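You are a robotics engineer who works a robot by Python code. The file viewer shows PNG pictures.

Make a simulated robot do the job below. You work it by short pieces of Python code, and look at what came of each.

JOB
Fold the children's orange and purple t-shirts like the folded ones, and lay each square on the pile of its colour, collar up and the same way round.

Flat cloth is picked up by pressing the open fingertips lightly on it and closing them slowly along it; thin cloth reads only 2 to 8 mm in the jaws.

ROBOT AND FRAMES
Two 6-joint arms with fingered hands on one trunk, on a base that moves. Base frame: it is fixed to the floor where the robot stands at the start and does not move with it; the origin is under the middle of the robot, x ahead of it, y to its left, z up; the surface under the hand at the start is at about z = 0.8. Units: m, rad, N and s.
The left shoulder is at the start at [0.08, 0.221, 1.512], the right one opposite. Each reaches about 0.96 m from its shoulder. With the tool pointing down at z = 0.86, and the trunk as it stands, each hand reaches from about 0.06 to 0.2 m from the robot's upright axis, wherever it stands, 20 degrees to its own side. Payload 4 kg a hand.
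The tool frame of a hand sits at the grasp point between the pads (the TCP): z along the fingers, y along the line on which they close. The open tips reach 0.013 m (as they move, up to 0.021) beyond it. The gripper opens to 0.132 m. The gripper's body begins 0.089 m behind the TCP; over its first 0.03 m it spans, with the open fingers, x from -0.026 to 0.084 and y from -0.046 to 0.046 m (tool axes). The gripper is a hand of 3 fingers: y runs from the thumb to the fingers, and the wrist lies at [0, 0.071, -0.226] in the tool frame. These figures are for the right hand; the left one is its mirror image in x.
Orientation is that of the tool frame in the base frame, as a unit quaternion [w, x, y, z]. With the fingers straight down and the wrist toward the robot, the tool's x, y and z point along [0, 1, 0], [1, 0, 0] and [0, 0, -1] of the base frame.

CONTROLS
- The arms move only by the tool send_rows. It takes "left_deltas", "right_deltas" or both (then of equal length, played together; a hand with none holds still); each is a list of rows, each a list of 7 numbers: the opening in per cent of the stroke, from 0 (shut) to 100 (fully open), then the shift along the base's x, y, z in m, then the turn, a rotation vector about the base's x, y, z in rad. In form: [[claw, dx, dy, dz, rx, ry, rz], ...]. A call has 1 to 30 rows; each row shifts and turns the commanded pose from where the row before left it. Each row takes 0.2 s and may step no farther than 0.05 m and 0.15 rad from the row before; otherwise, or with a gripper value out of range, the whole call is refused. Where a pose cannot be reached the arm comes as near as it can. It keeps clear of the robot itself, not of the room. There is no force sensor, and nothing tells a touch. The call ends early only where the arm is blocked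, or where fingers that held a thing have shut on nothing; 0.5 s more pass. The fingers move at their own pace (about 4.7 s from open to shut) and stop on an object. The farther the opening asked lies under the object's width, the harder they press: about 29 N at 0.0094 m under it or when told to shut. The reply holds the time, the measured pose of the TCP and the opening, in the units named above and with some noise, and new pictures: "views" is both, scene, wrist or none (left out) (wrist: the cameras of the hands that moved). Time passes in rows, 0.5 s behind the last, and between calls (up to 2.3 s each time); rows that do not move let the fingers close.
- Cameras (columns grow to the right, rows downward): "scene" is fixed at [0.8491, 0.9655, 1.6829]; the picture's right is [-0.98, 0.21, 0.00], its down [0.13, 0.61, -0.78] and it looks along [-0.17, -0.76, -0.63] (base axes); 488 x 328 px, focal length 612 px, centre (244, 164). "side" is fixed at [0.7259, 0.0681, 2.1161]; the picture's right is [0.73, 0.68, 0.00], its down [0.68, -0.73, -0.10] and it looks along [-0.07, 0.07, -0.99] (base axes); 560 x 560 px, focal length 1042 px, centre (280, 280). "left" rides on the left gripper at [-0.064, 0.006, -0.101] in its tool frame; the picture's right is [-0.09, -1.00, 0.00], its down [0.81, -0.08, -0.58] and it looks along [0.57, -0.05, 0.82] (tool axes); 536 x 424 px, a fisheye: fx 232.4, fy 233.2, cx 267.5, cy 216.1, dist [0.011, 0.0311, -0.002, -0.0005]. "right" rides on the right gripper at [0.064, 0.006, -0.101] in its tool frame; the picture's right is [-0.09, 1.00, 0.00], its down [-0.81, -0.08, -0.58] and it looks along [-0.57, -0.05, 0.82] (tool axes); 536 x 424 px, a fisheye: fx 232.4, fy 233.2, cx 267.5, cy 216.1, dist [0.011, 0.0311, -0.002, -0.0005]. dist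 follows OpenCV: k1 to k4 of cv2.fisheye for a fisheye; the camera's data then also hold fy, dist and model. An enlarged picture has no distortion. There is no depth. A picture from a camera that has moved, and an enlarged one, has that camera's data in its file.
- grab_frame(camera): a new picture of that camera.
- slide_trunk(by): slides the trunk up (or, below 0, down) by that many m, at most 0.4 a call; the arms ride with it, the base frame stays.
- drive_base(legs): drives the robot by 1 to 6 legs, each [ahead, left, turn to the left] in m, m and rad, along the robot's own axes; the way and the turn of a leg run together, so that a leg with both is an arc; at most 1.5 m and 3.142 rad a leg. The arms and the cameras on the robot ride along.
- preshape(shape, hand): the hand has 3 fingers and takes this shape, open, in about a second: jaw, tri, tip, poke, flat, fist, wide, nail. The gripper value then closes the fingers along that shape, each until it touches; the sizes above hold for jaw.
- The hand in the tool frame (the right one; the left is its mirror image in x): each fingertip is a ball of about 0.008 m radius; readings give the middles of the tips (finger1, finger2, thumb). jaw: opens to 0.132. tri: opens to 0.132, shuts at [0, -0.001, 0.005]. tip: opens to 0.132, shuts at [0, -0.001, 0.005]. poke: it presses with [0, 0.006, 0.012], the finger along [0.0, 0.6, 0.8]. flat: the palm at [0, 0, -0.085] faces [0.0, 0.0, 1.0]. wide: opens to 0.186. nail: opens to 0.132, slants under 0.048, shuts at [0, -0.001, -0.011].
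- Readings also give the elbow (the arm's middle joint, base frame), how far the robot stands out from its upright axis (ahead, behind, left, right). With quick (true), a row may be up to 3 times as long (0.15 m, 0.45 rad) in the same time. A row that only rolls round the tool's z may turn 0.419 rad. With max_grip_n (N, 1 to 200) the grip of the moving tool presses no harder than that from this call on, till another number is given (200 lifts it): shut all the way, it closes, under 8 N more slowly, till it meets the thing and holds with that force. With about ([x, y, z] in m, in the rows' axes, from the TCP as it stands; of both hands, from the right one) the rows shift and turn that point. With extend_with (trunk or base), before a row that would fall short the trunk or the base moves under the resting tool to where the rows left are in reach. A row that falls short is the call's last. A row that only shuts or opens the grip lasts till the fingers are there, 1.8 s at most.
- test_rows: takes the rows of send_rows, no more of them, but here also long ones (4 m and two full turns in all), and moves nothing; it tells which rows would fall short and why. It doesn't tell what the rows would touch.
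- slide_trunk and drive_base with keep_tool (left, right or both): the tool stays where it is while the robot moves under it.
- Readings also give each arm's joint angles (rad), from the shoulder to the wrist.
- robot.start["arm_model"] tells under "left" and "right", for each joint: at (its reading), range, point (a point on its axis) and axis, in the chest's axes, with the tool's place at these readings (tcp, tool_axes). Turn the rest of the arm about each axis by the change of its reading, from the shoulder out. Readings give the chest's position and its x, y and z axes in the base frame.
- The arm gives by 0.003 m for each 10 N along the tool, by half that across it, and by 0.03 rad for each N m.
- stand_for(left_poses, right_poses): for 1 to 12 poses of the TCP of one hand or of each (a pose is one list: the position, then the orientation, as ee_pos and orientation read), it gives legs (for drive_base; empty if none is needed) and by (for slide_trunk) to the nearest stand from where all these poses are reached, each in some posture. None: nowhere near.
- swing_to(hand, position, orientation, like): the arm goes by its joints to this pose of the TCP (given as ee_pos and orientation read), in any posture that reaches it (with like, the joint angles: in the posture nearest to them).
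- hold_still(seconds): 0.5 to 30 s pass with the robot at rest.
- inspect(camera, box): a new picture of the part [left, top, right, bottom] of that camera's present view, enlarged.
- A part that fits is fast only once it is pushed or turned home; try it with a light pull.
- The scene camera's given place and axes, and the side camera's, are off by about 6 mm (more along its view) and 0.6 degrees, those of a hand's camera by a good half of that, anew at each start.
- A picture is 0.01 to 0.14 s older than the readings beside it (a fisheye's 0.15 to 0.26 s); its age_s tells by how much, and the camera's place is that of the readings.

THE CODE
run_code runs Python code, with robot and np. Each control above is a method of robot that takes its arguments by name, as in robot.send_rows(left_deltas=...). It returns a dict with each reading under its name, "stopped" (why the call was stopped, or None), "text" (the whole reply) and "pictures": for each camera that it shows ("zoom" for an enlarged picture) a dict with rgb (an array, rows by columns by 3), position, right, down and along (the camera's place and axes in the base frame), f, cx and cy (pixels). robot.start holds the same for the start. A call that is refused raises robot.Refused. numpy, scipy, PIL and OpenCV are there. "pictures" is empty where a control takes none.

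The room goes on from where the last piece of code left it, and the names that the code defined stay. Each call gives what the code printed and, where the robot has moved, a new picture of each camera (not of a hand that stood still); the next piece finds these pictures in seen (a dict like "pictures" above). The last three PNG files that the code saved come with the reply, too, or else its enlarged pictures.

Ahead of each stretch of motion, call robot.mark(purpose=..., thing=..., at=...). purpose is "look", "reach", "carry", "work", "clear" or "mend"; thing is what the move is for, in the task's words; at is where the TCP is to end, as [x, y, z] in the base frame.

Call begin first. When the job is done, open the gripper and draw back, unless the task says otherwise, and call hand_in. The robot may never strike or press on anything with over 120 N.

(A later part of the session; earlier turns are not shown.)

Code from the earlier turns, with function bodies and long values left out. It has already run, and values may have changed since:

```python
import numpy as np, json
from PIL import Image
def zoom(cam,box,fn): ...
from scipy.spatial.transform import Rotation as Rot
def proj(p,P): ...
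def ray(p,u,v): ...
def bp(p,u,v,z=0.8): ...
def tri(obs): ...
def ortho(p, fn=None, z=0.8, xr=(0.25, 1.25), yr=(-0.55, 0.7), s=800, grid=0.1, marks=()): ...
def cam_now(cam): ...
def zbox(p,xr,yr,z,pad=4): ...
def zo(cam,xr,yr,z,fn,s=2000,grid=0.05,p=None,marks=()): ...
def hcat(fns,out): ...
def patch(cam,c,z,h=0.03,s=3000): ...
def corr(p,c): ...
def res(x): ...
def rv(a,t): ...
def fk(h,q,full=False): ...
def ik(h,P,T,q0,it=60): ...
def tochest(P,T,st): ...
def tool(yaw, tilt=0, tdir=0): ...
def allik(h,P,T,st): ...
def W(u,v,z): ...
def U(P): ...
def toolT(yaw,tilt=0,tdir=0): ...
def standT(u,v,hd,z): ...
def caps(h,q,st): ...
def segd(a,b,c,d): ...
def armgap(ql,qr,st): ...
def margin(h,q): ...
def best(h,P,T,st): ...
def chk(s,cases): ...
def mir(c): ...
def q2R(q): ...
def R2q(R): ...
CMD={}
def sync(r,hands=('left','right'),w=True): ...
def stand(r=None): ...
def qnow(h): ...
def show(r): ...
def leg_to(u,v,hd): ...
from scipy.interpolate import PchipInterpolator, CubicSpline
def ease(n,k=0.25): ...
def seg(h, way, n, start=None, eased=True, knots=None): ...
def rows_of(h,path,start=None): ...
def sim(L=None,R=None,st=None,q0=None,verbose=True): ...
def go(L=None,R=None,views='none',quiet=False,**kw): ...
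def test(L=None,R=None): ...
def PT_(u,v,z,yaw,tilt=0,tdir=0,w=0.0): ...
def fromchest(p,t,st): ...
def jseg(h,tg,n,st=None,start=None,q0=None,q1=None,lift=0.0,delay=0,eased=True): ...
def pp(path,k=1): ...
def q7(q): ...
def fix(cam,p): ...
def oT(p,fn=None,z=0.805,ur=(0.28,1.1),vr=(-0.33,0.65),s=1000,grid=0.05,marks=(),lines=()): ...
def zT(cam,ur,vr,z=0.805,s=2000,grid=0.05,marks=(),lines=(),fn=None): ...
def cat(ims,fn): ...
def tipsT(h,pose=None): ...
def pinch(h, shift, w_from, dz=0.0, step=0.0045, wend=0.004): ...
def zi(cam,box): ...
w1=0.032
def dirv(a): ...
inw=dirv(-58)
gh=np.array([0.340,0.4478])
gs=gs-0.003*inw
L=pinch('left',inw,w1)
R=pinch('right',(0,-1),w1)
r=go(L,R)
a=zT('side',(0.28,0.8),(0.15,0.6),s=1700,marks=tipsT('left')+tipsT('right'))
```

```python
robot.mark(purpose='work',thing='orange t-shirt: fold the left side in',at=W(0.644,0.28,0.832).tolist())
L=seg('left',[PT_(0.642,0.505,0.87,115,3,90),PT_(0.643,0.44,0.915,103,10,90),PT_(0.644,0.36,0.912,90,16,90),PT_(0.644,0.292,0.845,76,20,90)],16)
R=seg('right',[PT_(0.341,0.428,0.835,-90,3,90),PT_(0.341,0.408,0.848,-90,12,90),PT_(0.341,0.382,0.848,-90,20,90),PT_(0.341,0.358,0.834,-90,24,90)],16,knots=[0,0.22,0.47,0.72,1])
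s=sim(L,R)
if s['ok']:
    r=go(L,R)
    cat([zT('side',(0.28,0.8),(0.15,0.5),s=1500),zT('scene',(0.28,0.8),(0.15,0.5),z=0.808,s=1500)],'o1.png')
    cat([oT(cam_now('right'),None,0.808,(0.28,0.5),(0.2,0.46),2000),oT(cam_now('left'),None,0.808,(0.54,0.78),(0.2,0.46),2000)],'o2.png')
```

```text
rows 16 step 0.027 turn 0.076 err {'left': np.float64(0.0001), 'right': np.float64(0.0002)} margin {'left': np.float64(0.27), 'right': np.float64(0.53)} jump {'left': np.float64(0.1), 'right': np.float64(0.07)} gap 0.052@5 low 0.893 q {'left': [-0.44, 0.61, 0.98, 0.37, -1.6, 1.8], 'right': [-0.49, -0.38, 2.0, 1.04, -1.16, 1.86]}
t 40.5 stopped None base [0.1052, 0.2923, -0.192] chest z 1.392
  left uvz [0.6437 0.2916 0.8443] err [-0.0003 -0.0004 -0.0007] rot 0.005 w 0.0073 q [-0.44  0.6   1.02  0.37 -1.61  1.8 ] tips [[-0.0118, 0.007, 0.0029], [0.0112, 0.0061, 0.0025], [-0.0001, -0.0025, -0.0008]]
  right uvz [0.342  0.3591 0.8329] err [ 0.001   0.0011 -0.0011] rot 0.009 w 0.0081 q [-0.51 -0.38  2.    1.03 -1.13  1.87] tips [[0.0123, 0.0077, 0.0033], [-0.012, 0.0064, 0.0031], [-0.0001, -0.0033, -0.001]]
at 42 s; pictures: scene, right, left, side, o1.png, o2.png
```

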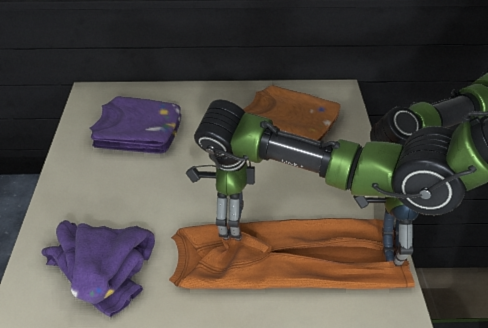

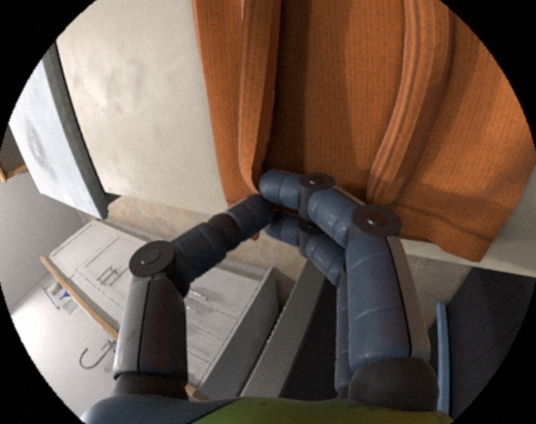

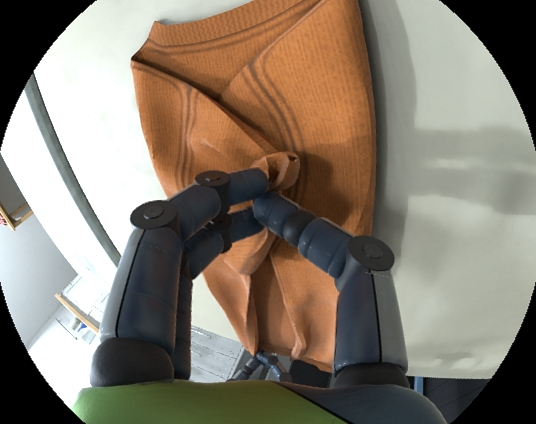

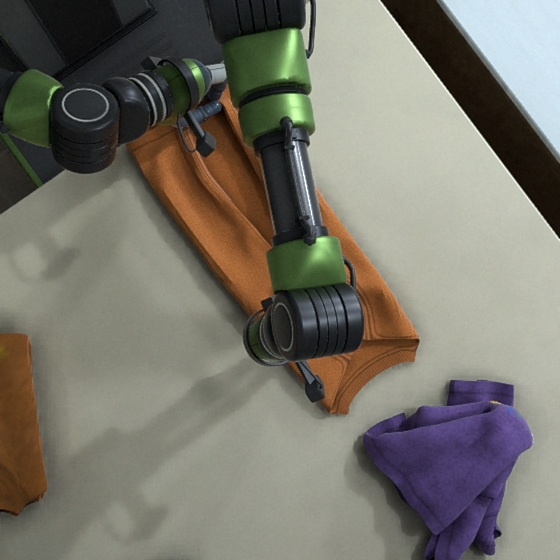

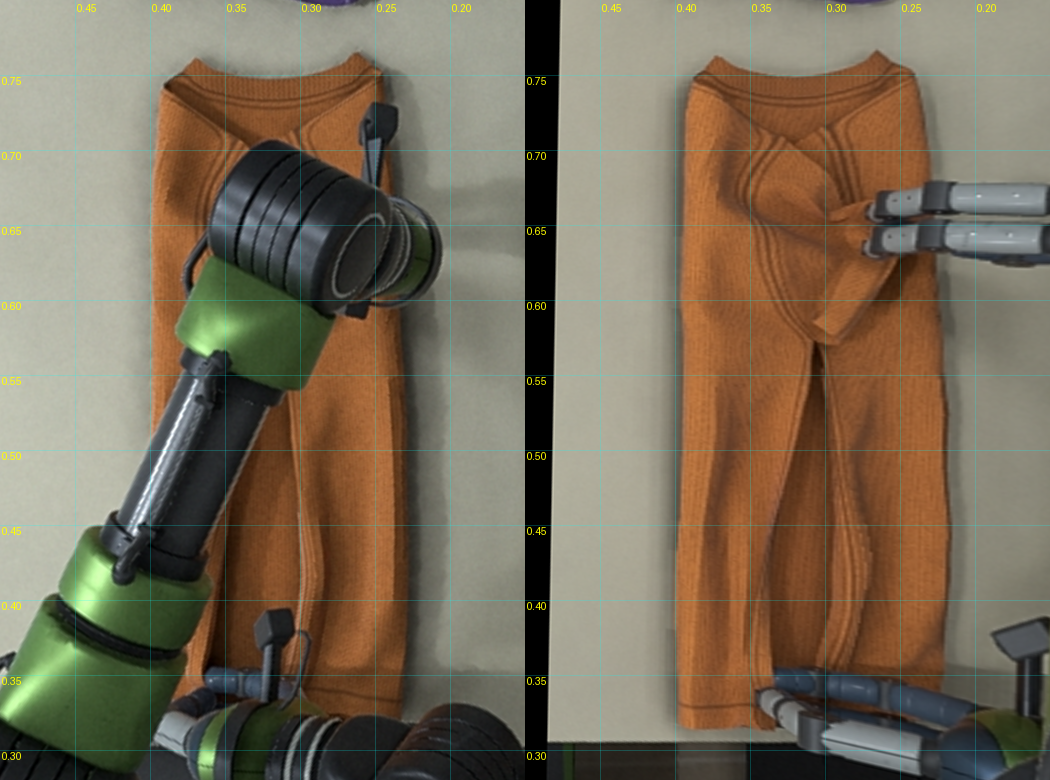

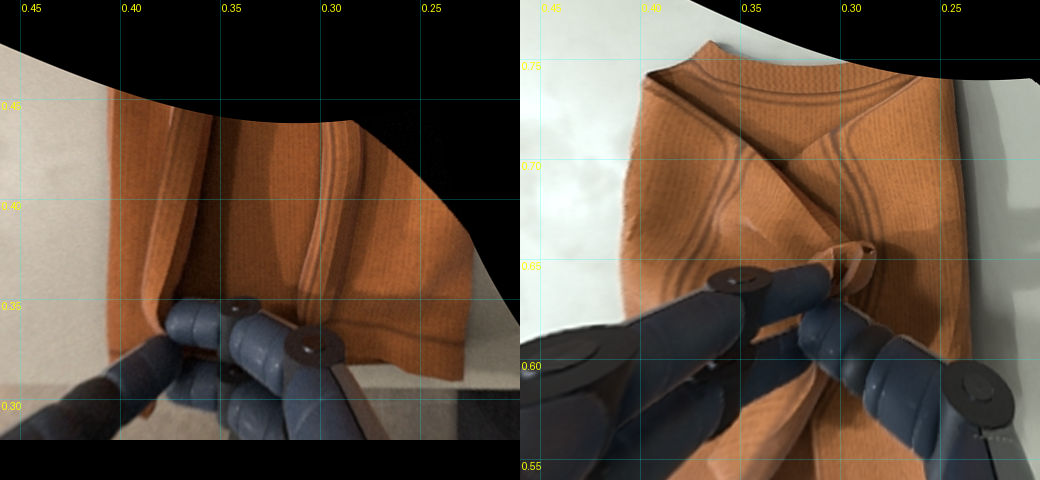

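```python
robot.mark(purpose='work',thing='orange t-shirt: smooth the left flap',at=W(0.62,0.225,0.84).tolist())
wo=0.032
L=seg('left',[PT_(0.644,0.288,0.838,75,18,90)],2,eased=False); R=seg('right',[PT_(0.341,0.353,0.830,-90,22,90)],2,eased=False)
L+=[(L[-1][0],L[-1][1],wo)]; R+=[(R[-1][0],R[-1][1],wo)]
L+=seg('left',[PT_(0.641,0.277,0.836,73,6,90,wo)],4,start=L[-1],eased=False); R+=seg('right',[PT_(0.341,0.342,0.831,-90,5,90,wo)],4,start=R[-1],eased=False)
L+=seg('left',[PT_(0.634,0.262,0.834,72,0,90,wo),PT_(0.615,0.222,0.833,72,0,90,wo),PT_(0.60,0.215,0.89,72,0,90,wo)],12,start=L[-1],knots=[0,0.25,0.7,1])
R+=seg('right',[PT_(0.341,0.328,0.832,-90,12,-90,wo),PT_(0.341,0.292,0.832,-90,15,-90,wo),PT_(0.335,0.27,0.89,-90,10,-90,wo)],12,start=R[-1],knots=[0,0.25,0.7,1])
s=sim(L,R)
if s['ok']:
    r=go(L,R)
    cat([zT('side',(0.28,0.8),(0.15,0.5),s=1500),zT('scene',(0.28,0.8),(0.15,0.5),z=0.808,s=1500)],'o1.png')
    cat([oT(cam_now('right'),None,0.808,(0.28,0.5),(0.2,0.46),2000),oT(cam_now('left'),None,0.808,(0.54,0.78),(0.2,0.46),2000)],'o2.png')
```

```text
rows 19 step 0.022 turn 0.108 err {'left': np.float64(0.0001), 'right': np.float64(0.0002)} margin {'left': np.float64(0.37), 'right': np.float64(0.29)} jump {'left': np.float64(0.08), 'right': np.float64(0.1)} gap 0.032@12 low 0.898 q {'left': [-0.46, 0.49, 1.29, 0.69, -1.64, 1.82], 'right': [-0.63, -0.29, 2.27, 0.42, -1.65, 2.31]}
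t 46.9 stopped None base [0.1052, 0.2923, -0.192] chest z 1.392
  left uvz [0.599  0.2141 0.8899] err [-0.001  -0.0009 -0.0001] rot 0.006 w 0.0321 q [-0.46  0.48  1.32  0.69 -1.65  1.82] tips [[-0.0113, 0.0243, 0.0049], [0.0122, 0.0243, 0.0054], [0.0005, -0.0247, 0.0039]]
  right uvz [0.3364 0.2702 0.8886] err [ 0.0014  0.0002 -0.0014] rot 0.006 w 0.0324 q [-0.64 -0.29  2.27  0.41 -1.63  2.32] tips [[0.0118, 0.0243, 0.0054], [-0.0117, 0.0249, 0.0051], [0.0, -0.0247, 0.0037]]
at 47 s; pictures: scene, right, left, side, o1.png, o2.png
```

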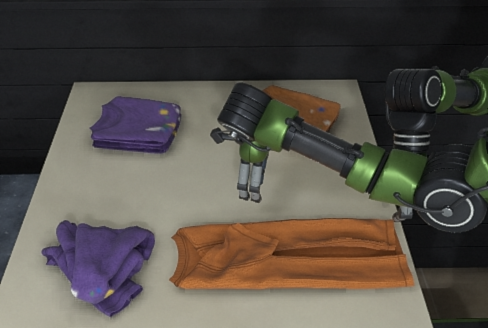

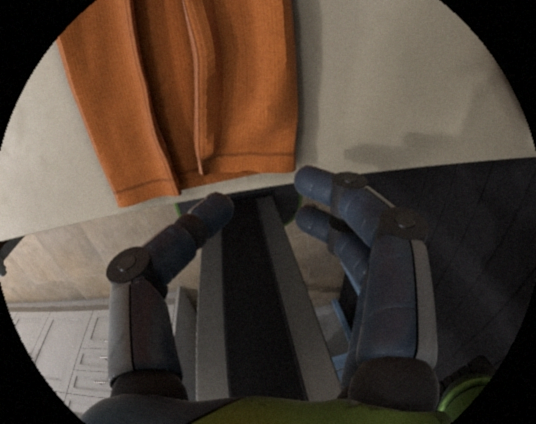

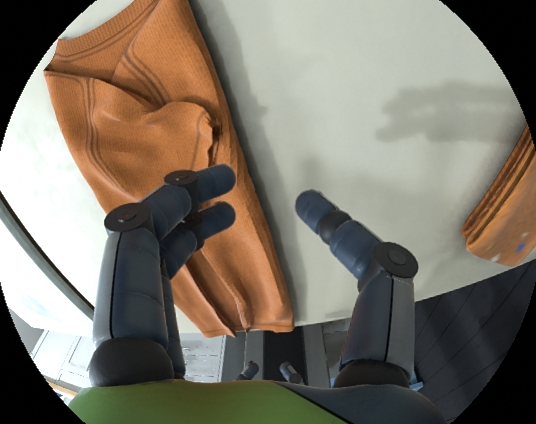

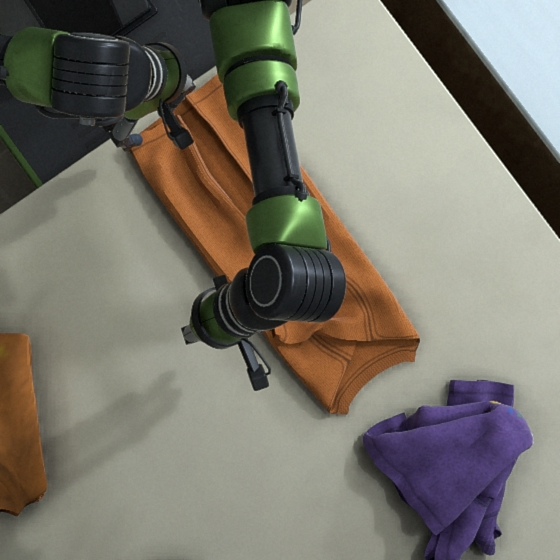

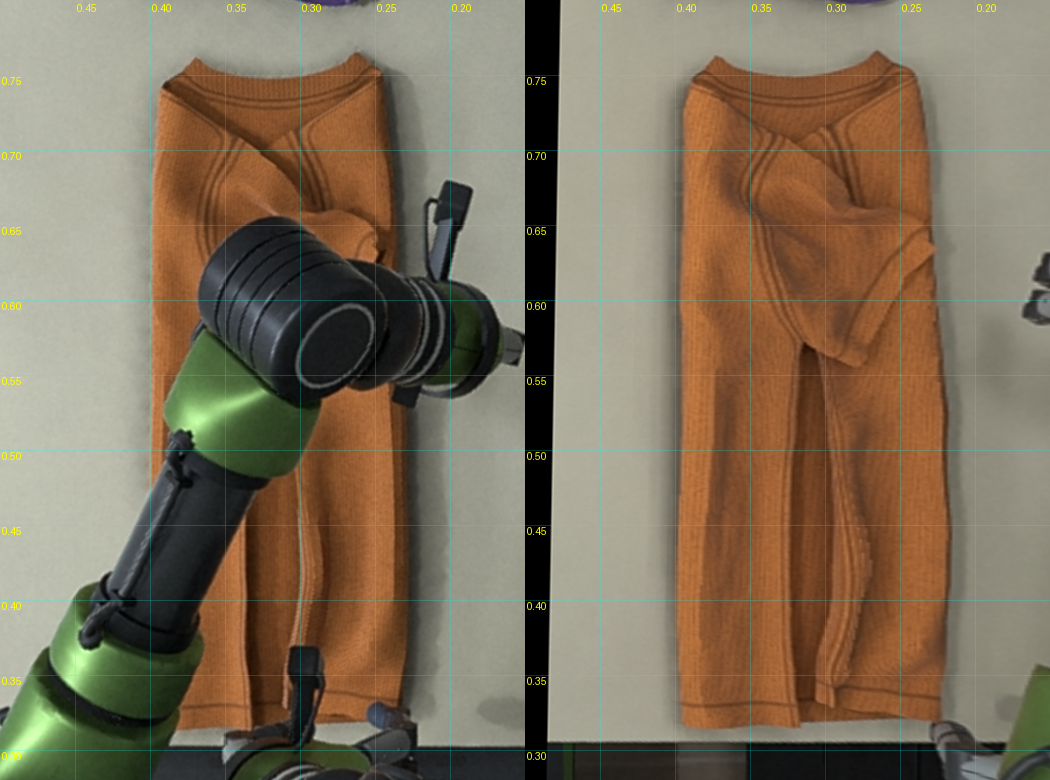

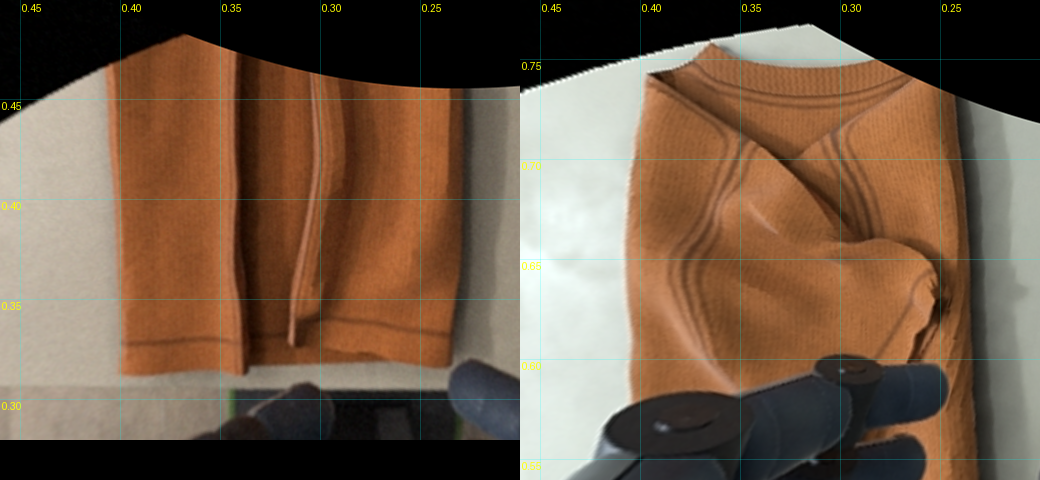

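```python
def allik(h,P,T,st):
    p,t=tochest(P,T,st); out=[]
    for q5,q6 in((0,-1.2),(0.9,-1.2),(-0.9,-1.2),(2.3,1.2),(-2.3,1.2),(1.5,0.8),(-1.5,0.8),(0,0.8)):
        for q7_ in(-2.5,0,2.5):
            q,e=ik(h,p,t,[0,0.4,1.4,q5,q6,q7_],40)
            if e<1e-3 and not any(np.abs(q-o).max()<0.1 for o in out): out.append(q)
    return out
def ls(h,c,st): print(h,c,[np.round(q,2).tolist() for q in allik(h,W(*c[:3]),toolT(*c[3:]),st)])
st=stand()
for c in[(0.335,0.255,0.815,180,5,0),(0.53,0.255,1.0,180,0,0),(0.735,0.255,0.83,180,0,0),(0.735,0.255,0.83,180,15,180)]: ls('right',c,st)
for c in[(0.335,0.375,0.815,180,5,0),(0.53,0.375,1.0,180,0,0),(0.735,0.375,0.83,180,0,0)]: ls('left',c,st)
print(qnow('left'),qnow('right'))
```

```text
right (0.335, 0.255, 0.815, 180, 5, 0) [[-0.96, -0.48, 2.13, -0.66, -1.23, -2.08], [-0.96, -0.48, 2.13, 2.48, 1.23, 1.06]]
right (0.53, 0.255, 1.0, 180, 0, 0) [[-0.47, 0.14, 2.15, -0.3, -1.65, -2.79], [-0.47, 0.14, 2.15, 2.85, 1.65, 0.35]]
right (0.735, 0.255, 0.83, 180, 0, 0) [[-0.3, 0.52, 1.07, -0.24, -0.93, -2.76]]
right (0.735, 0.255, 0.83, 180, 15, 180) [[-0.27, 0.76, 0.67, -0.13, -1.02, -2.82]]
left (0.335, 0.375, 0.815, 180, 5, 0) [[-0.92, -0.51, 2.15, -0.65, -1.18, -2.12], [-0.92, -0.51, 2.15, 2.5, 1.18, 1.02]]
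left (0.53, 0.375, 1.0, 180, 0, 0) [[-0.43, 0.13, 2.17, -0.27, -1.65, -2.82]]
left (0.735, 0.375, 0.83, 180, 0, 0) [[-0.28, 0.51, 1.08, -0.22, -0.93, -2.79]]
[-0.464  0.482  1.316  0.689 -1.646  1.824] [-0.642 -0.291  2.272  0.412 -1.632  2.316]
at 47 s; pictures: none, as the robot has not moved
```

```python
def jpath(h,qs,tg,n,st=None,start=None,knots=None,w=None):
    # smooth path through joint waypoints qs (last one is the IK of tg), spaced evenly in tool motion
    st=st or stand(); a=start or CMD[h]; qs=np.array(qs); knots=np.linspace(0,1,len(qs)) if knots is None else knots
    sp=CubicSpline(knots,qs,bc_type='natural') if len(qs)>2 else (lambda s:qs[0]+(qs[1]-qs[0])*s)
    f=lambda s:fromchest(*fk(h,sp(s)),st)
    ss=np.linspace(0,1,80); F=[f(s) for s in ss]
    d=np.r_[0,np.cumsum([max(np.linalg.norm(b[0]-c[0])/0.05,np.linalg.norm(Rot.from_matrix(b[1]@c[1].T).as_rotvec())/0.15,1e-4) for b,c in zip(F[1:],F[:-1])])]
    p0,t0=F[0]; p1,t1=F[-1]; e0=Rot.from_matrix(a[1]@t0.T).as_rotvec(); e1=Rot.from_matrix(tg[1]@t1.T).as_rotvec(); out=[]
    for e in ease(n,0.12):
        s=np.interp(e*d[-1],d,ss); p,t=f(s)
        out.append((p+(1-s)*(a[0]-p0)+s*(tg[0]-p1),Rot.from_rotvec((1-s)*e0+s*e1).as_matrix()@t,tg[2]))
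    return out
def ikn(h,tg,q0,st=None):
    q,e=ik(h,*tochest(tg[0],tg[1],st or stand()),q0,150); assert e<1e-3,(h,e,q); return q
def qcmd(h): return ikn(h,CMD[h],qnow(h))
wh=0.034
tR=PT_(0.333,0.257,0.86,180,5,0,wh); tL=PT_(0.331,0.374,0.86,180,5,0,wh)
qR=ikn('right',tR,[-0.96,-0.48,2.13,-0.66,-1.23,-2.08]); qL=ikn('left',tL,[-0.92,-0.51,2.15,-0.65,-1.18,-2.12])
mR=ikn('right',PT_(0.45,0.13,0.93,10,35,0),[-0.3,-0.2,2.1,0,-1.5,0]); mL=ikn('left',PT_(0.52,0.47,0.93,0,35,0),[-0.3,0,1.8,0,-1.5,0])
print(mR,mL,qR,qL)
R=jpath('right',[qcmd('right'),mR,qR],tR,38); L=jpath('left',[qcmd('left'),mL,qL],tL,38,knots=[0,0.42,1])
s=sim(L,R); test(L,R); pp(R,4); pp(L,4)
```

```text
Traceback (most recent call last):
  File "code35", line 20, in <module>
    mR=ikn('right',PT_(0.45,0.13,0.93,10,35,0),[-0.3,-0.2,2.1,0,-1.5,0]); mL=ikn('left',PT_(0.52,0.47,0.93,0,35,0),[-0.3,0,1.8,0,-1.5,0])
  File "code35", line 15, in ikn
    q,e=ik(h,*tochest(tg[0],tg[1],st or stand()),q0,150); assert e<1e-3,(h,e,q); return q
                                                                 ^^^^^^
AssertionError: ('right', np.float64(0.07123704593625871), array([-0.2172, -0.2652,  2.3555, -0.1123, -2.0071,  0.0227]))
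at 47 s; pictures: none, as the robot has not moved
```

```python
mR=np.array([-0.3,-0.3,2.05,-0.1,-1.45,0.1]); mL=np.array([-0.2,-0.12,1.85,0.0,-1.4,0.0])
R=jpath('right',[qcmd('right'),mR,qR],tR,38); L=jpath('left',[qcmd('left'),mL,qL],tL,38,knots=[0,0.46,1])
s=sim(L,R); test(L,R); pp(R,4); print(); pp(L,4)
```

```text
rows 38 step 0.033 turn 0.143 err {'left': np.float64(0.0001), 'right': np.float64(0.0001)} margin {'left': np.float64(0.28), 'right': np.float64(0.3)} jump {'left': np.float64(0.15), 'right': np.float64(0.18)} gap 0.009@28 low 0.873 q {'left': [-0.93, -0.51, 2.28, -0.63, -1.3, -2.19], 'right': [-0.97, -0.47, 2.26, -0.64, -1.34, -2.16]}
every row is in reach
left fingertips at the last pose, as now bent (base frame): [[0.421, 0.257, 0.84], [0.433, 0.239, 0.85], [0.469, 0.272, 0.837]]
right fingertips at the last pose, as now bent (base frame): [[0.41, 0.218, 0.839], [0.429, 0.229, 0.848], [0.448, 0.185, 0.836]]
    [0.3442 0.2655 0.8875] z-axis [ 0.03 -0.18 -0.98] y [ 0.02 -0.98  0.18] 0.034
    [0.4313 0.2156 0.8708] z-axis [ 0.36 -0.26 -0.89] y [ 0.22 -0.91  0.36] 0.034
    [0.5069 0.1689 0.8682] z-axis [ 0.68 -0.24 -0.69] y [ 0.44 -0.62  0.65] 0.034
    [0.5377 0.166  0.8696] z-axis [ 0.83 -0.05 -0.56] y [ 0.54 -0.17  0.82] 0.034
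    [0.5326 0.1979 0.8667] z-axis [ 0.82  0.22 -0.53] y [0.46 0.32 0.83] 0.034
    [0.4994 0.2408 0.8597] z-axis [ 0.66  0.45 -0.61] y [0.17 0.69 0.7 ] 0.034
    [0.449 0.273 0.851] z-axis [ 0.41  0.54 -0.73] y [-0.24  0.84  0.49] 0.034
    [0.3954 0.284  0.8453] z-axis [ 0.18  0.46 -0.87] y [-0.64  0.72  0.25] 0.034
    [0.3528 0.2742 0.848 ] z-axis [ 0.06  0.23 -0.97] y [-0.93  0.38  0.03] 0.034
    [0.3341 0.2586 0.8586] z-axis [ 0.08  0.02 -1.  ] y [-1.    0.03 -0.08] 0.034

    [0.6054 0.2239 0.8852] z-axis [ 0.04  0.   -1.  ] y [0.32 0.95 0.02] 0.034
    [0.6474 0.3186 0.851 ] z-axis [ 0.39  0.06 -0.92] y [0.45 0.86 0.25] 0.034
    [0.6564 0.4107 0.844 ] z-axis [ 0.7   0.07 -0.71] y [0.55 0.58 0.61] 0.034
    [0.6292 0.438  0.8536] z-axis [ 0.84 -0.07 -0.54] y [0.55 0.12 0.83] 0.034
    [0.5841 0.4165 0.8593] z-axis [ 0.81 -0.3  -0.51] y [ 0.41 -0.36  0.84] 0.034
    [0.5269 0.3796 0.8571] z-axis [ 0.64 -0.49 -0.59] y [ 0.11 -0.71  0.7 ] 0.034
    [0.4629 0.3518 0.8507] z-axis [ 0.41 -0.55 -0.73] y [-0.28 -0.83  0.47] 0.034
    [0.4017 0.3438 0.8457] z-axis [ 0.19 -0.46 -0.87] y [-0.67 -0.71  0.23] 0.034
    [0.3541 0.3555 0.8484] z-axis [ 0.07 -0.23 -0.97] y [-0.93 -0.37  0.02] 0.034
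    [0.3324 0.3723 0.8586] z-axis [ 0.08 -0.02 -1.  ] y [-1.   -0.03 -0.08] 0.034
at 47 s; pictures: scene, side
```

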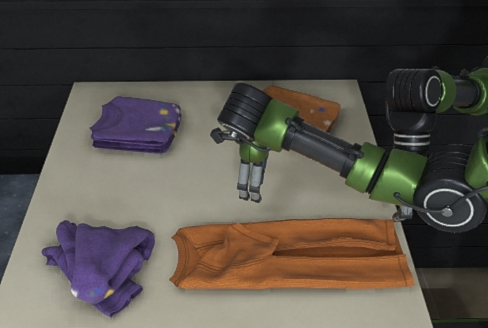

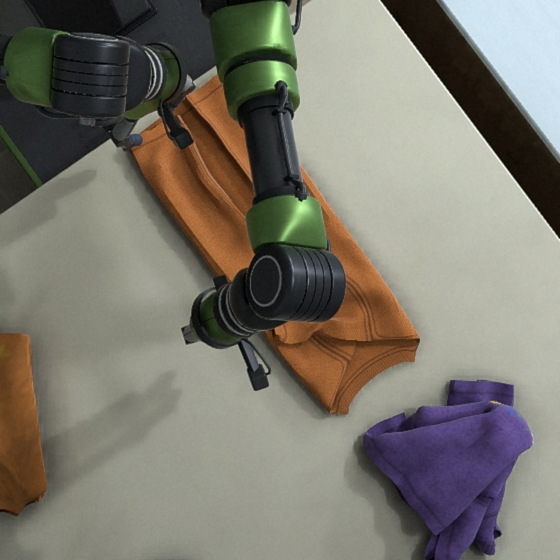

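```python
def handpts(h,pose):
    P,R,w=pose; sx=1 if h=='right' else -1; y=w/2+0.008; ky=0.046+0.22*w; kz=-0.018-0.1*min(w,0.13)
    pts=[([0.012,y,0.005],0.008),([-0.012,y,0.005],0.008),([0,-y,0.004],0.008),([0.012,ky-0.01,kz],0.012),([-0.012,ky-0.01,kz],0.012),([0,-ky+0.01,kz],0.012),([sx*0.07,0.006,-0.105],0.02),([0,0,-0.12],0.048),([0,0.071,-0.226],0.055)]
    return [(P+R@np.array(p),r) for p,r in pts]
def lowest(h,path): return min(p[2]-r for pose in path for p,r in handpts(h,pose))
def handgap(L,R):
    n=max(len(L),len(R)); g=[min(np.linalg.norm(p-q)-r-s for p,r in handpts('left',L[min(i,len(L)-1)]) for q,s in handpts('right',R[min(i,len(R)-1)])) for i in range(n)]
    return round(min(g),3),int(np.argmin(g))
def bump(path,vec,c=0.5):
    n=len(path); out=[]
    for i,(P,R,w) in enumerate(path):
        t=(i+1)/n; k=np.sin(np.pi/2*t/c)**2 if t<c else np.sin(np.pi/2*(1-t)/(1-c))**2
        out.append((P+W(*vec)*k,R,w))
    return out
tR=PT_(0.333,0.255,0.865,-173,5,0,wh); tL=PT_(0.331,0.376,0.865,173,5,0,wh)
qR=ikn('right',tR,qR); qL=ikn('left',tL,qL)
R=bump(bump(jpath('right',[qcmd('right'),mR,qR],tR,37),(0,-0.06,0.03),0.7),(0,0,0.025),0.3); L=bump(bump(jpath('left',[qcmd('left'),mL,qL],tL,37,knots=[0,0.46,1]),(0,0.06,0.03),0.7),(0,0,0.045),0.22)
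s=sim(L,R); print(lowest('left',L),lowest('right',R),handgap(L,R)); test(L,R)
```

```text
rows 37 step 0.036 turn 0.150 err {'left': np.float64(0.0001), 'right': np.float64(0.0001)} margin {'left': np.float64(0.24), 'right': np.float64(0.24)} jump {'left': np.float64(0.16), 'right': np.float64(0.19)} gap 0.025@36 low 0.929 q {'left': [-0.9, -0.53, 2.31, -0.56, -1.22, -2.33], 'right': [-0.94, -0.5, 2.29, -0.58, -1.26, -2.29]}
0.8485870308029142 0.8483124553172476 (np.float64(0.025), 36)
every row is in reach
left fingertips at the last pose, as now bent (base frame): [[0.414, 0.309, 0.871], [0.422, 0.288, 0.879], [0.464, 0.315, 0.87]]
right fingertips at the last pose, as now bent (base frame): [[0.385, 0.173, 0.868], [0.401, 0.189, 0.876], [0.429, 0.148, 0.866]]
at 47 s; pictures: scene, side
```

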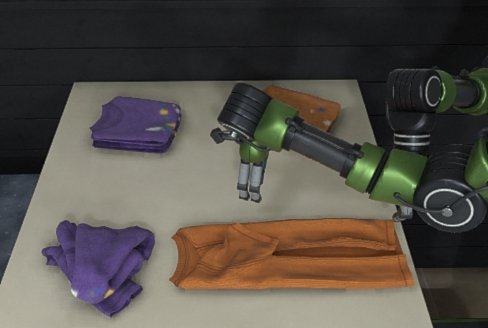

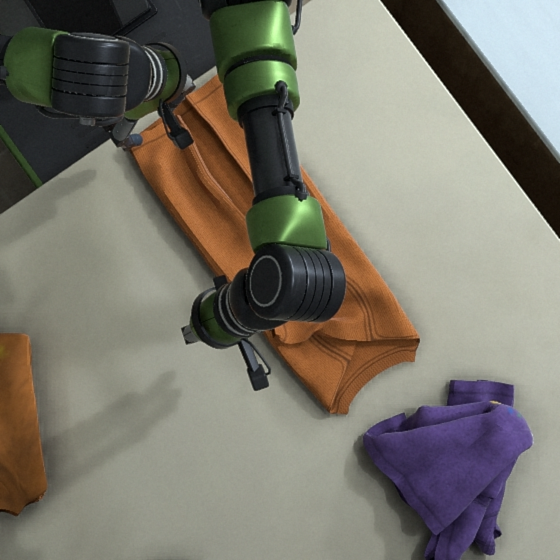

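```python
def test(L=None,R=None):
    n=max(len(L or []),len(R or [])); idx=np.unique(np.linspace(0,n-1,min(n,30)).round().astype(int))
    a={h+'_deltas':rows_of(h,[(list(p)+[p[-1]]*(n-len(p)))[i] for i in idx]) for h,p in(('left',L),('right',R)) if p}
    t=robot.test_rows(**a)['text']; t='\n'.join(l for l in t.split('\n') if 'fingertips' not in l); print(t); return 'every row is in reach' in t
R=bump(bump(jpath('right',[qcmd('right'),mR,qR],tR,38),(0,-0.06,0.03),0.7),(0,0,0.025),0.3); L=bump(bump(jpath('left',[qcmd('left'),mL,qL],tL,38,knots=[0,0.46,1]),(0,0.06,0.03),0.7),(0,0,0.045),0.22)
s=sim(L,R)
if s['ok'] and test(L,R):
    robot.mark(purpose='reach',thing='orange t-shirt, hem corners',at=W(0.333,0.255,0.816).tolist())
    r=go(L,R)
    cat([oT(cam_now('left'),None,0.807,(0.28,0.44),(0.28,0.44),3500,marks=tipsT('left')),oT(cam_now('right'),None,0.807,(0.28,0.44),(0.19,0.35),3500,marks=tipsT('right'))],'o1.png')
```

```text
rows 38 step 0.035 turn 0.146 err {'left': np.float64(0.0002), 'right': np.float64(0.0001)} margin {'left': np.float64(0.24), 'right': np.float64(0.24)} jump {'left': np.float64(0.16), 'right': np.float64(0.19)} gap 0.025@37 low 0.929 q {'left': [-0.9, -0.53, 2.31, -0.56, -1.22, -2.33], 'right': [-0.94, -0.5, 2.29, -0.58, -1.26, -2.29]}
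every row is in reach
t 56.3 stopped None base [0.1052, 0.2923, -0.192] chest z 1.392
  left uvz [0.3306 0.3753 0.8653] err [-0.0004 -0.0007  0.0003] rot 0.003 w 0.0335 q [-0.9  -0.54  2.32 -0.56 -1.22 -2.33] tips [[-0.0123, 0.0247, 0.0053], [0.0119, 0.0248, 0.0049], [-0.0001, -0.0263, 0.004]]
  right uvz [0.3333 0.2559 0.8642] err [ 0.0003  0.0009 -0.0008] rot 0.011 w 0.034 q [-0.96 -0.48  2.28 -0.6  -1.28 -2.28] tips [[0.0118, 0.025, 0.005], [-0.0117, 0.0252, 0.0048], [0.0002, -0.0254, 0.0044]]
at 56 s; pictures: scene, right, left, side, o1.png
```

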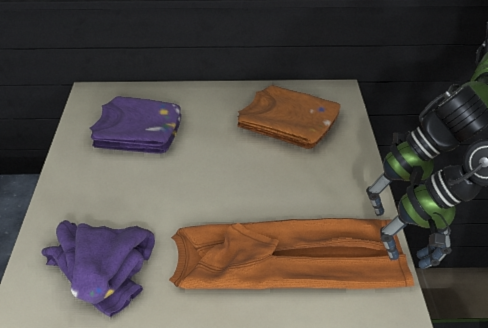

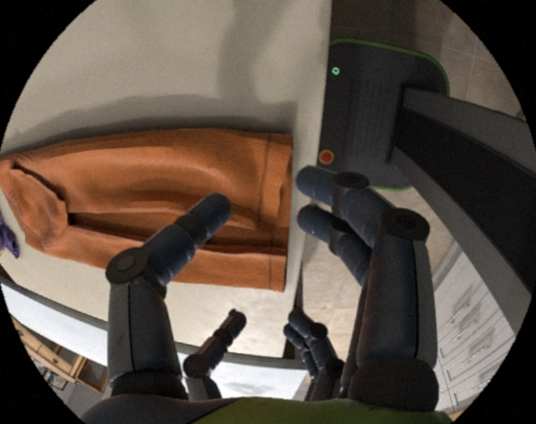

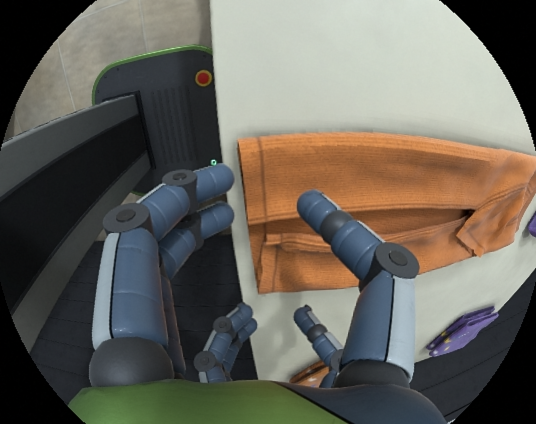

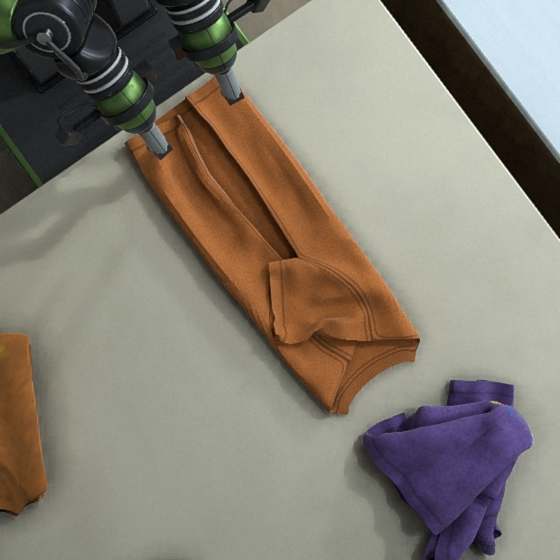

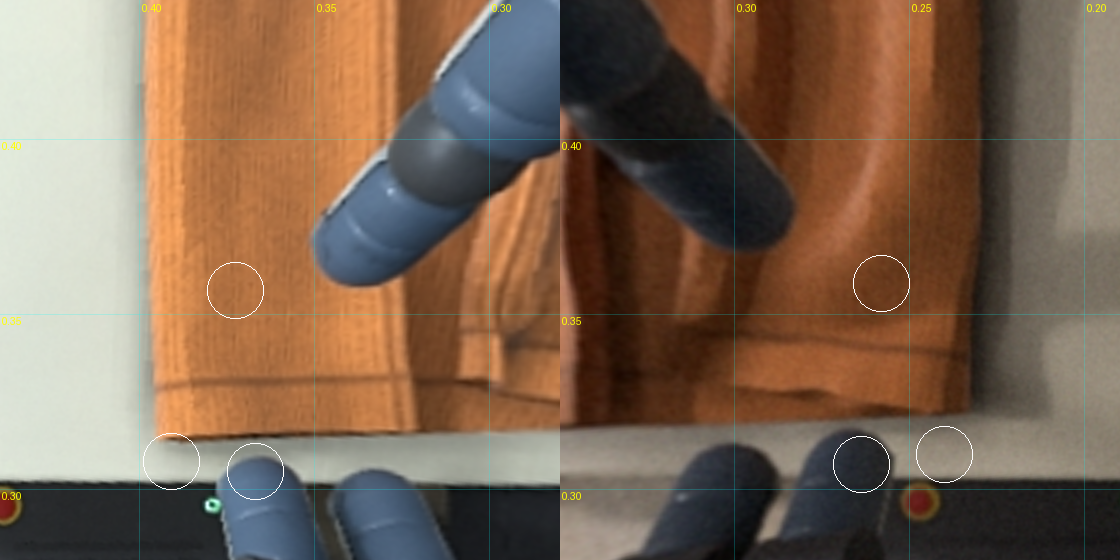

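```python
L=seg('left',[PT_(0.333,0.375,0.8145,174,5,0,wh)],6); R=seg('right',[PT_(0.338,0.256,0.8148,-174,5,0,wh)],6)
r=go(L,R)
robot.mark(purpose='work',thing='orange t-shirt: pinch the hem corners',at=W(0.352,0.256,0.815).tolist())
L=pinch('left',(1,0),wh); R=pinch('right',(1,0),wh)
r=go(L,R)
cat([zi('left',[190,110,350,270]),zi('right',[190,110,350,270])],'o2.png')
zT('side',(0.28,0.8),(0.15,0.5),s=1500,fn='o1.png');
```

```text
t 57.9 stopped None base [0.1052, 0.2923, -0.192] chest z 1.3924
  left uvz [0.3319 0.3744 0.8166] err [-0.0011 -0.0006  0.0021] rot 0.003 w 0.034 q [-0.89 -0.53  2.17 -0.6  -1.11 -2.24] tips [[-0.0123, 0.0247, 0.0053], [0.012, 0.0241, 0.005], [-0.0001, -0.0263, 0.004]]
  right uvz [0.3383 0.2569 0.8163] err [0.0003 0.0009 0.0015] rot 0.007 w 0.0346 q [-0.94 -0.48  2.14 -0.62 -1.17 -2.2 ] tips [[0.0118, 0.025, 0.005], [-0.0117, 0.0252, 0.0048], [0.0002, -0.0254, 0.0044]]
t 59.9 stopped None base [0.1052, 0.2923, -0.192] chest z 1.3921
  left uvz [0.3466 0.3742 0.8152] err [-0.0014 -0.0008  0.0007] rot 0.003 w 0.0127 q [-0.84 -0.51  2.15 -0.57 -1.09 -2.3 ] tips [[-0.0115, 0.0115, 0.0032], [0.0125, 0.0087, 0.003], [0.0004, -0.0053, -0.0011]]
  right uvz [0.3534 0.2572 0.815 ] err [0.0004 0.0012 0.0002] rot 0.007 w 0.0135 q [-0.88 -0.45  2.12 -0.6  -1.14 -2.25] tips [[0.0121, 0.0103, 0.003], [-0.0127, 0.0095, 0.0029], [-0.0004, -0.0079, -0.0003]]
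at 60 s; pictures: scene, right, left, side, o2.png, o1.png
```

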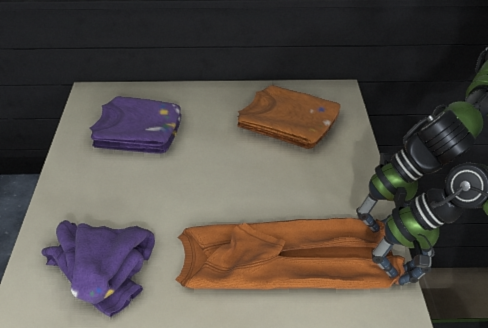

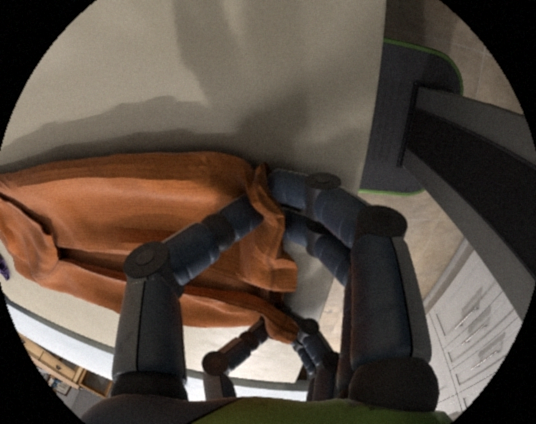

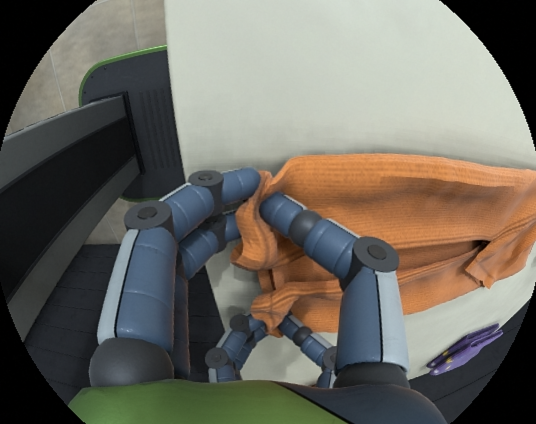

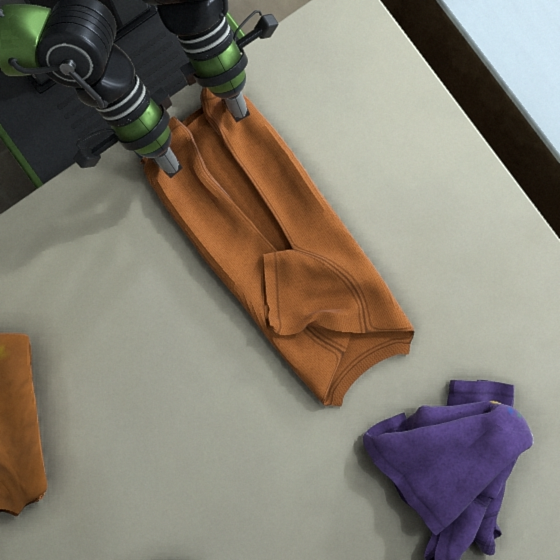

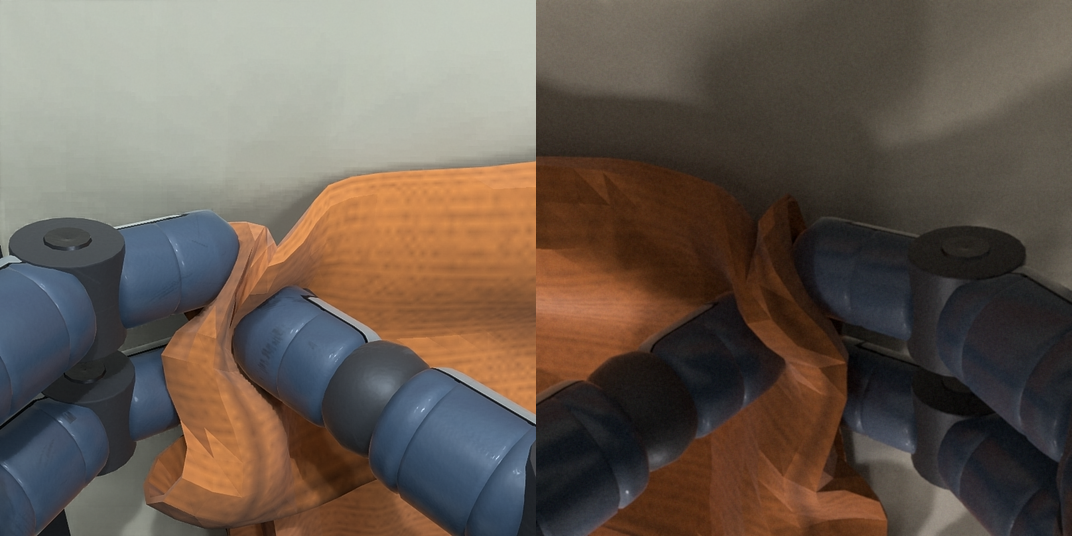

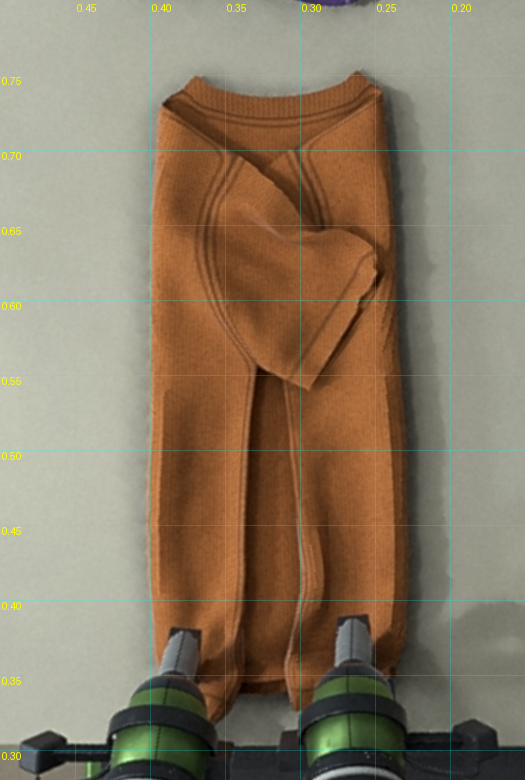

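```python
def both(way,n,vs,knots=None,starts=(None,None),eased=True):
    # way: (u,dv,z,splay,tilt,w); mirrored pair of hands
    L=seg('left',[PT_(u,vs[0]+dv,z,180-sp,t,0,w) for u,dv,z,sp,t,w in way],n,knots=knots,start=starts[0],eased=eased)
    R=seg('right',[PT_(u+0.004,vs[1]+dv,z,-180+sp,t,0,w) for u,dv,z,sp,t,w in way],n,knots=knots,start=starts[1],eased=eased)
    return L,R
way=[(0.378,0,0.872,5,5,0),(0.44,0,0.94,3,3,0),(0.53,0.001,0.985,1,0,0),(0.62,0.002,0.945,0,-8,0),(0.685,0.003,0.862,0,-15,0)]
L,R=both(way,22,(0.375,0.256))
s=sim(L,R); print(handgap(L,R))
if s['ok'] and test(L,R):
    robot.mark(purpose='work',thing='orange t-shirt: fold it in half',at=W(0.70,0.259,0.84).tolist())
    r=go(L,R)
    cat([zT('side',(0.4,0.8),(0.15,0.5),s=1500),zT('scene',(0.4,0.8),(0.15,0.5),z=0.81,s=1500)],'o1.png')
    zi('scene',[150,190,350,320]).resize((976,656),Image.BICUBIC).save('o2.png')
```

```text
rows 22 step 0.028 turn 0.037 err {'left': np.float64(0.0002), 'right': np.float64(0.0001)} margin {'left': np.float64(0.14), 'right': np.float64(0.17)} jump {'left': np.float64(0.12), 'right': np.float64(0.12)} gap 0.023@20 low 0.897 q {'left': [-0.27, 0.54, 1.16, -0.11, -1.28, -2.87], 'right': [-0.3, 0.57, 1.11, -0.13, -1.27, -2.82]}
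(np.float64(0.009), 21)
every row is in reach
t 65.2 stopped None base [0.1052, 0.2923, -0.192] chest z 1.392
  left uvz [0.6846 0.3775 0.8616] err [-0.0004 -0.0005 -0.0004] rot 0.007 w 0.0113 q [-0.27  0.53  1.19 -0.12 -1.3  -2.87] tips [[-0.0114, 0.0098, 0.0035], [0.0125, 0.0087, 0.003], [0.0004, -0.0053, -0.0011]]
  right uvz [0.6897 0.2598 0.8609] err [ 0.0007  0.0008 -0.0011] rot 0.008 w 0.0124 q [-0.31  0.56  1.13 -0.15 -1.28 -2.82] tips [[0.0119, 0.0098, 0.0037], [-0.0118, 0.0102, 0.004], [-0.0003, -0.0069, -0.0001]]
at 65 s; pictures: scene, right, left, side, o1.png, o2.png
```

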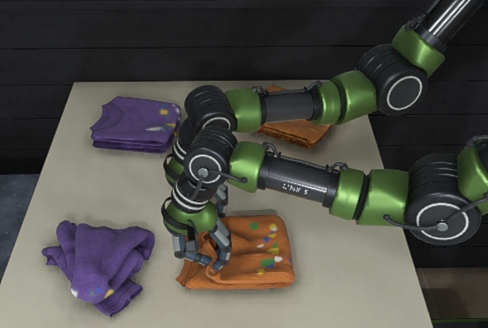

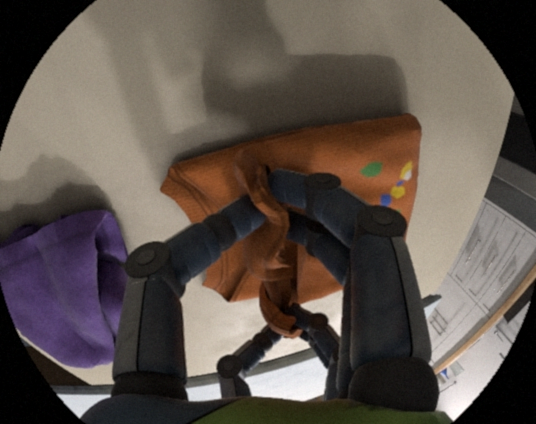

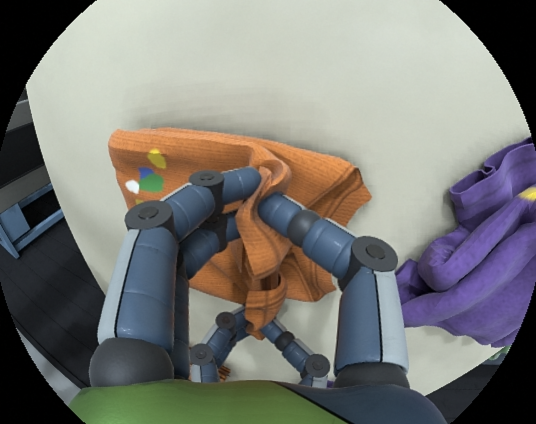

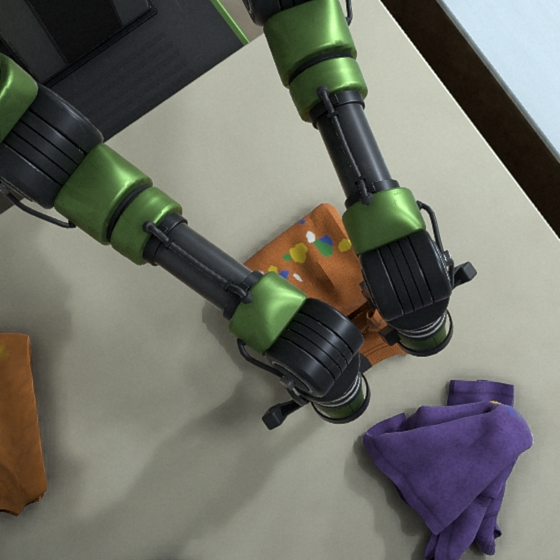

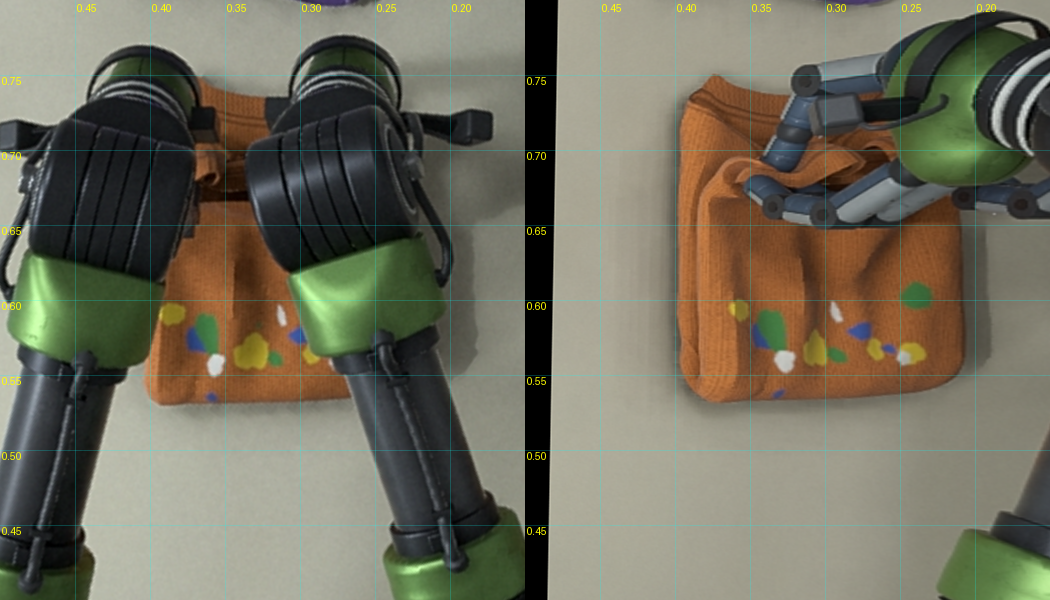

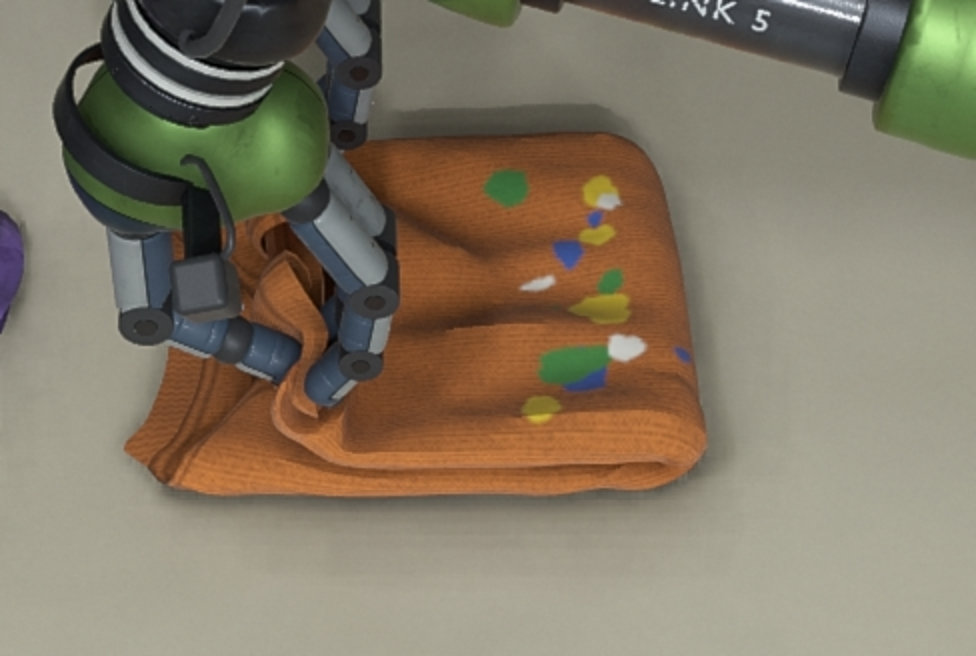

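```python
wo=0.036
L,R=both([(0.694,0.003,0.843,0,-14,0)],3,(0.375,0.256),eased=False)
L+=[(L[-1][0],L[-1][1],wo)]; R+=[(R[-1][0],R[-1][1],wo)]
a,b=both([(0.706,0.004,0.840,0,-3,wo)],4,(0.377,0.254),starts=(L[-1],R[-1]),eased=False); L+=a; R+=b
a,b=both([(0.72,0.004,0.837,0,3,wo),(0.765,0.004,0.833,0,5,wo),(0.775,0.004,0.885,0,8,wo)],12,(0.379,0.252),starts=(L[-1],R[-1]),knots=[0,0.22,0.7,1]); L+=a; R+=b
s=sim(L,R); print(handgap(L,R), max(U(p)[0]+r_ for p,r_ in handpts('right',R[-5])[:6]))
if s['ok'] and test(L,R):
    robot.mark(purpose='work',thing='orange t-shirt: smooth the hem',at=W(0.775,0.256,0.885).tolist())
    r=go(L,R)
    zi('scene',[150,190,350,320]).resize((976,656),Image.BICUBIC).save('o2.png')
    cat([oT(cam_now('left'),None,0.82,(0.5,0.8),(0.19,0.44),2000),oT(cam_now('right'),None,0.82,(0.5,0.8),(0.19,0.44),2000)],'o1.png')
```

```text
rows 20 step 0.019 turn 0.048 err {'left': np.float64(0.0002), 'right': np.float64(0.0002)} margin {'left': np.float64(0.14), 'right': np.float64(0.18)} jump {'left': np.float64(0.06), 'right': np.float64(0.06)} gap 0.023@0 low 0.910 q {'left': [-0.26, 0.53, 1.17, -0.24, -0.9, -2.81], 'right': [-0.29, 0.56, 1.13, -0.28, -0.9, -2.76]}
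(np.float64(0.009), 0) 0.8231363288587378
every row is in reach
t 70.3 stopped None base [0.1052, 0.2923, -0.192] chest z 1.392
  left uvz [0.7739 0.3827 0.8844] err [-0.0011 -0.0003 -0.0006] rot 0.004 w 0.0365 q [-0.26  0.52  1.21 -0.25 -0.92 -2.82] tips [[-0.0116, 0.0265, 0.0046], [0.0121, 0.0261, 0.0047], [0.0007, -0.027, 0.0042]]
  right uvz [0.78   0.2572 0.8834] err [ 0.001   0.0012 -0.0016] rot 0.006 w 0.0354 q [-0.3   0.56  1.14 -0.3  -0.9  -2.74] tips [[0.0122, 0.0264, 0.0042], [-0.0115, 0.0266, 0.005], [-0.0005, -0.0272, 0.0036]]
at 70 s; pictures: scene, right, left, side, o2.png, o1.png
```

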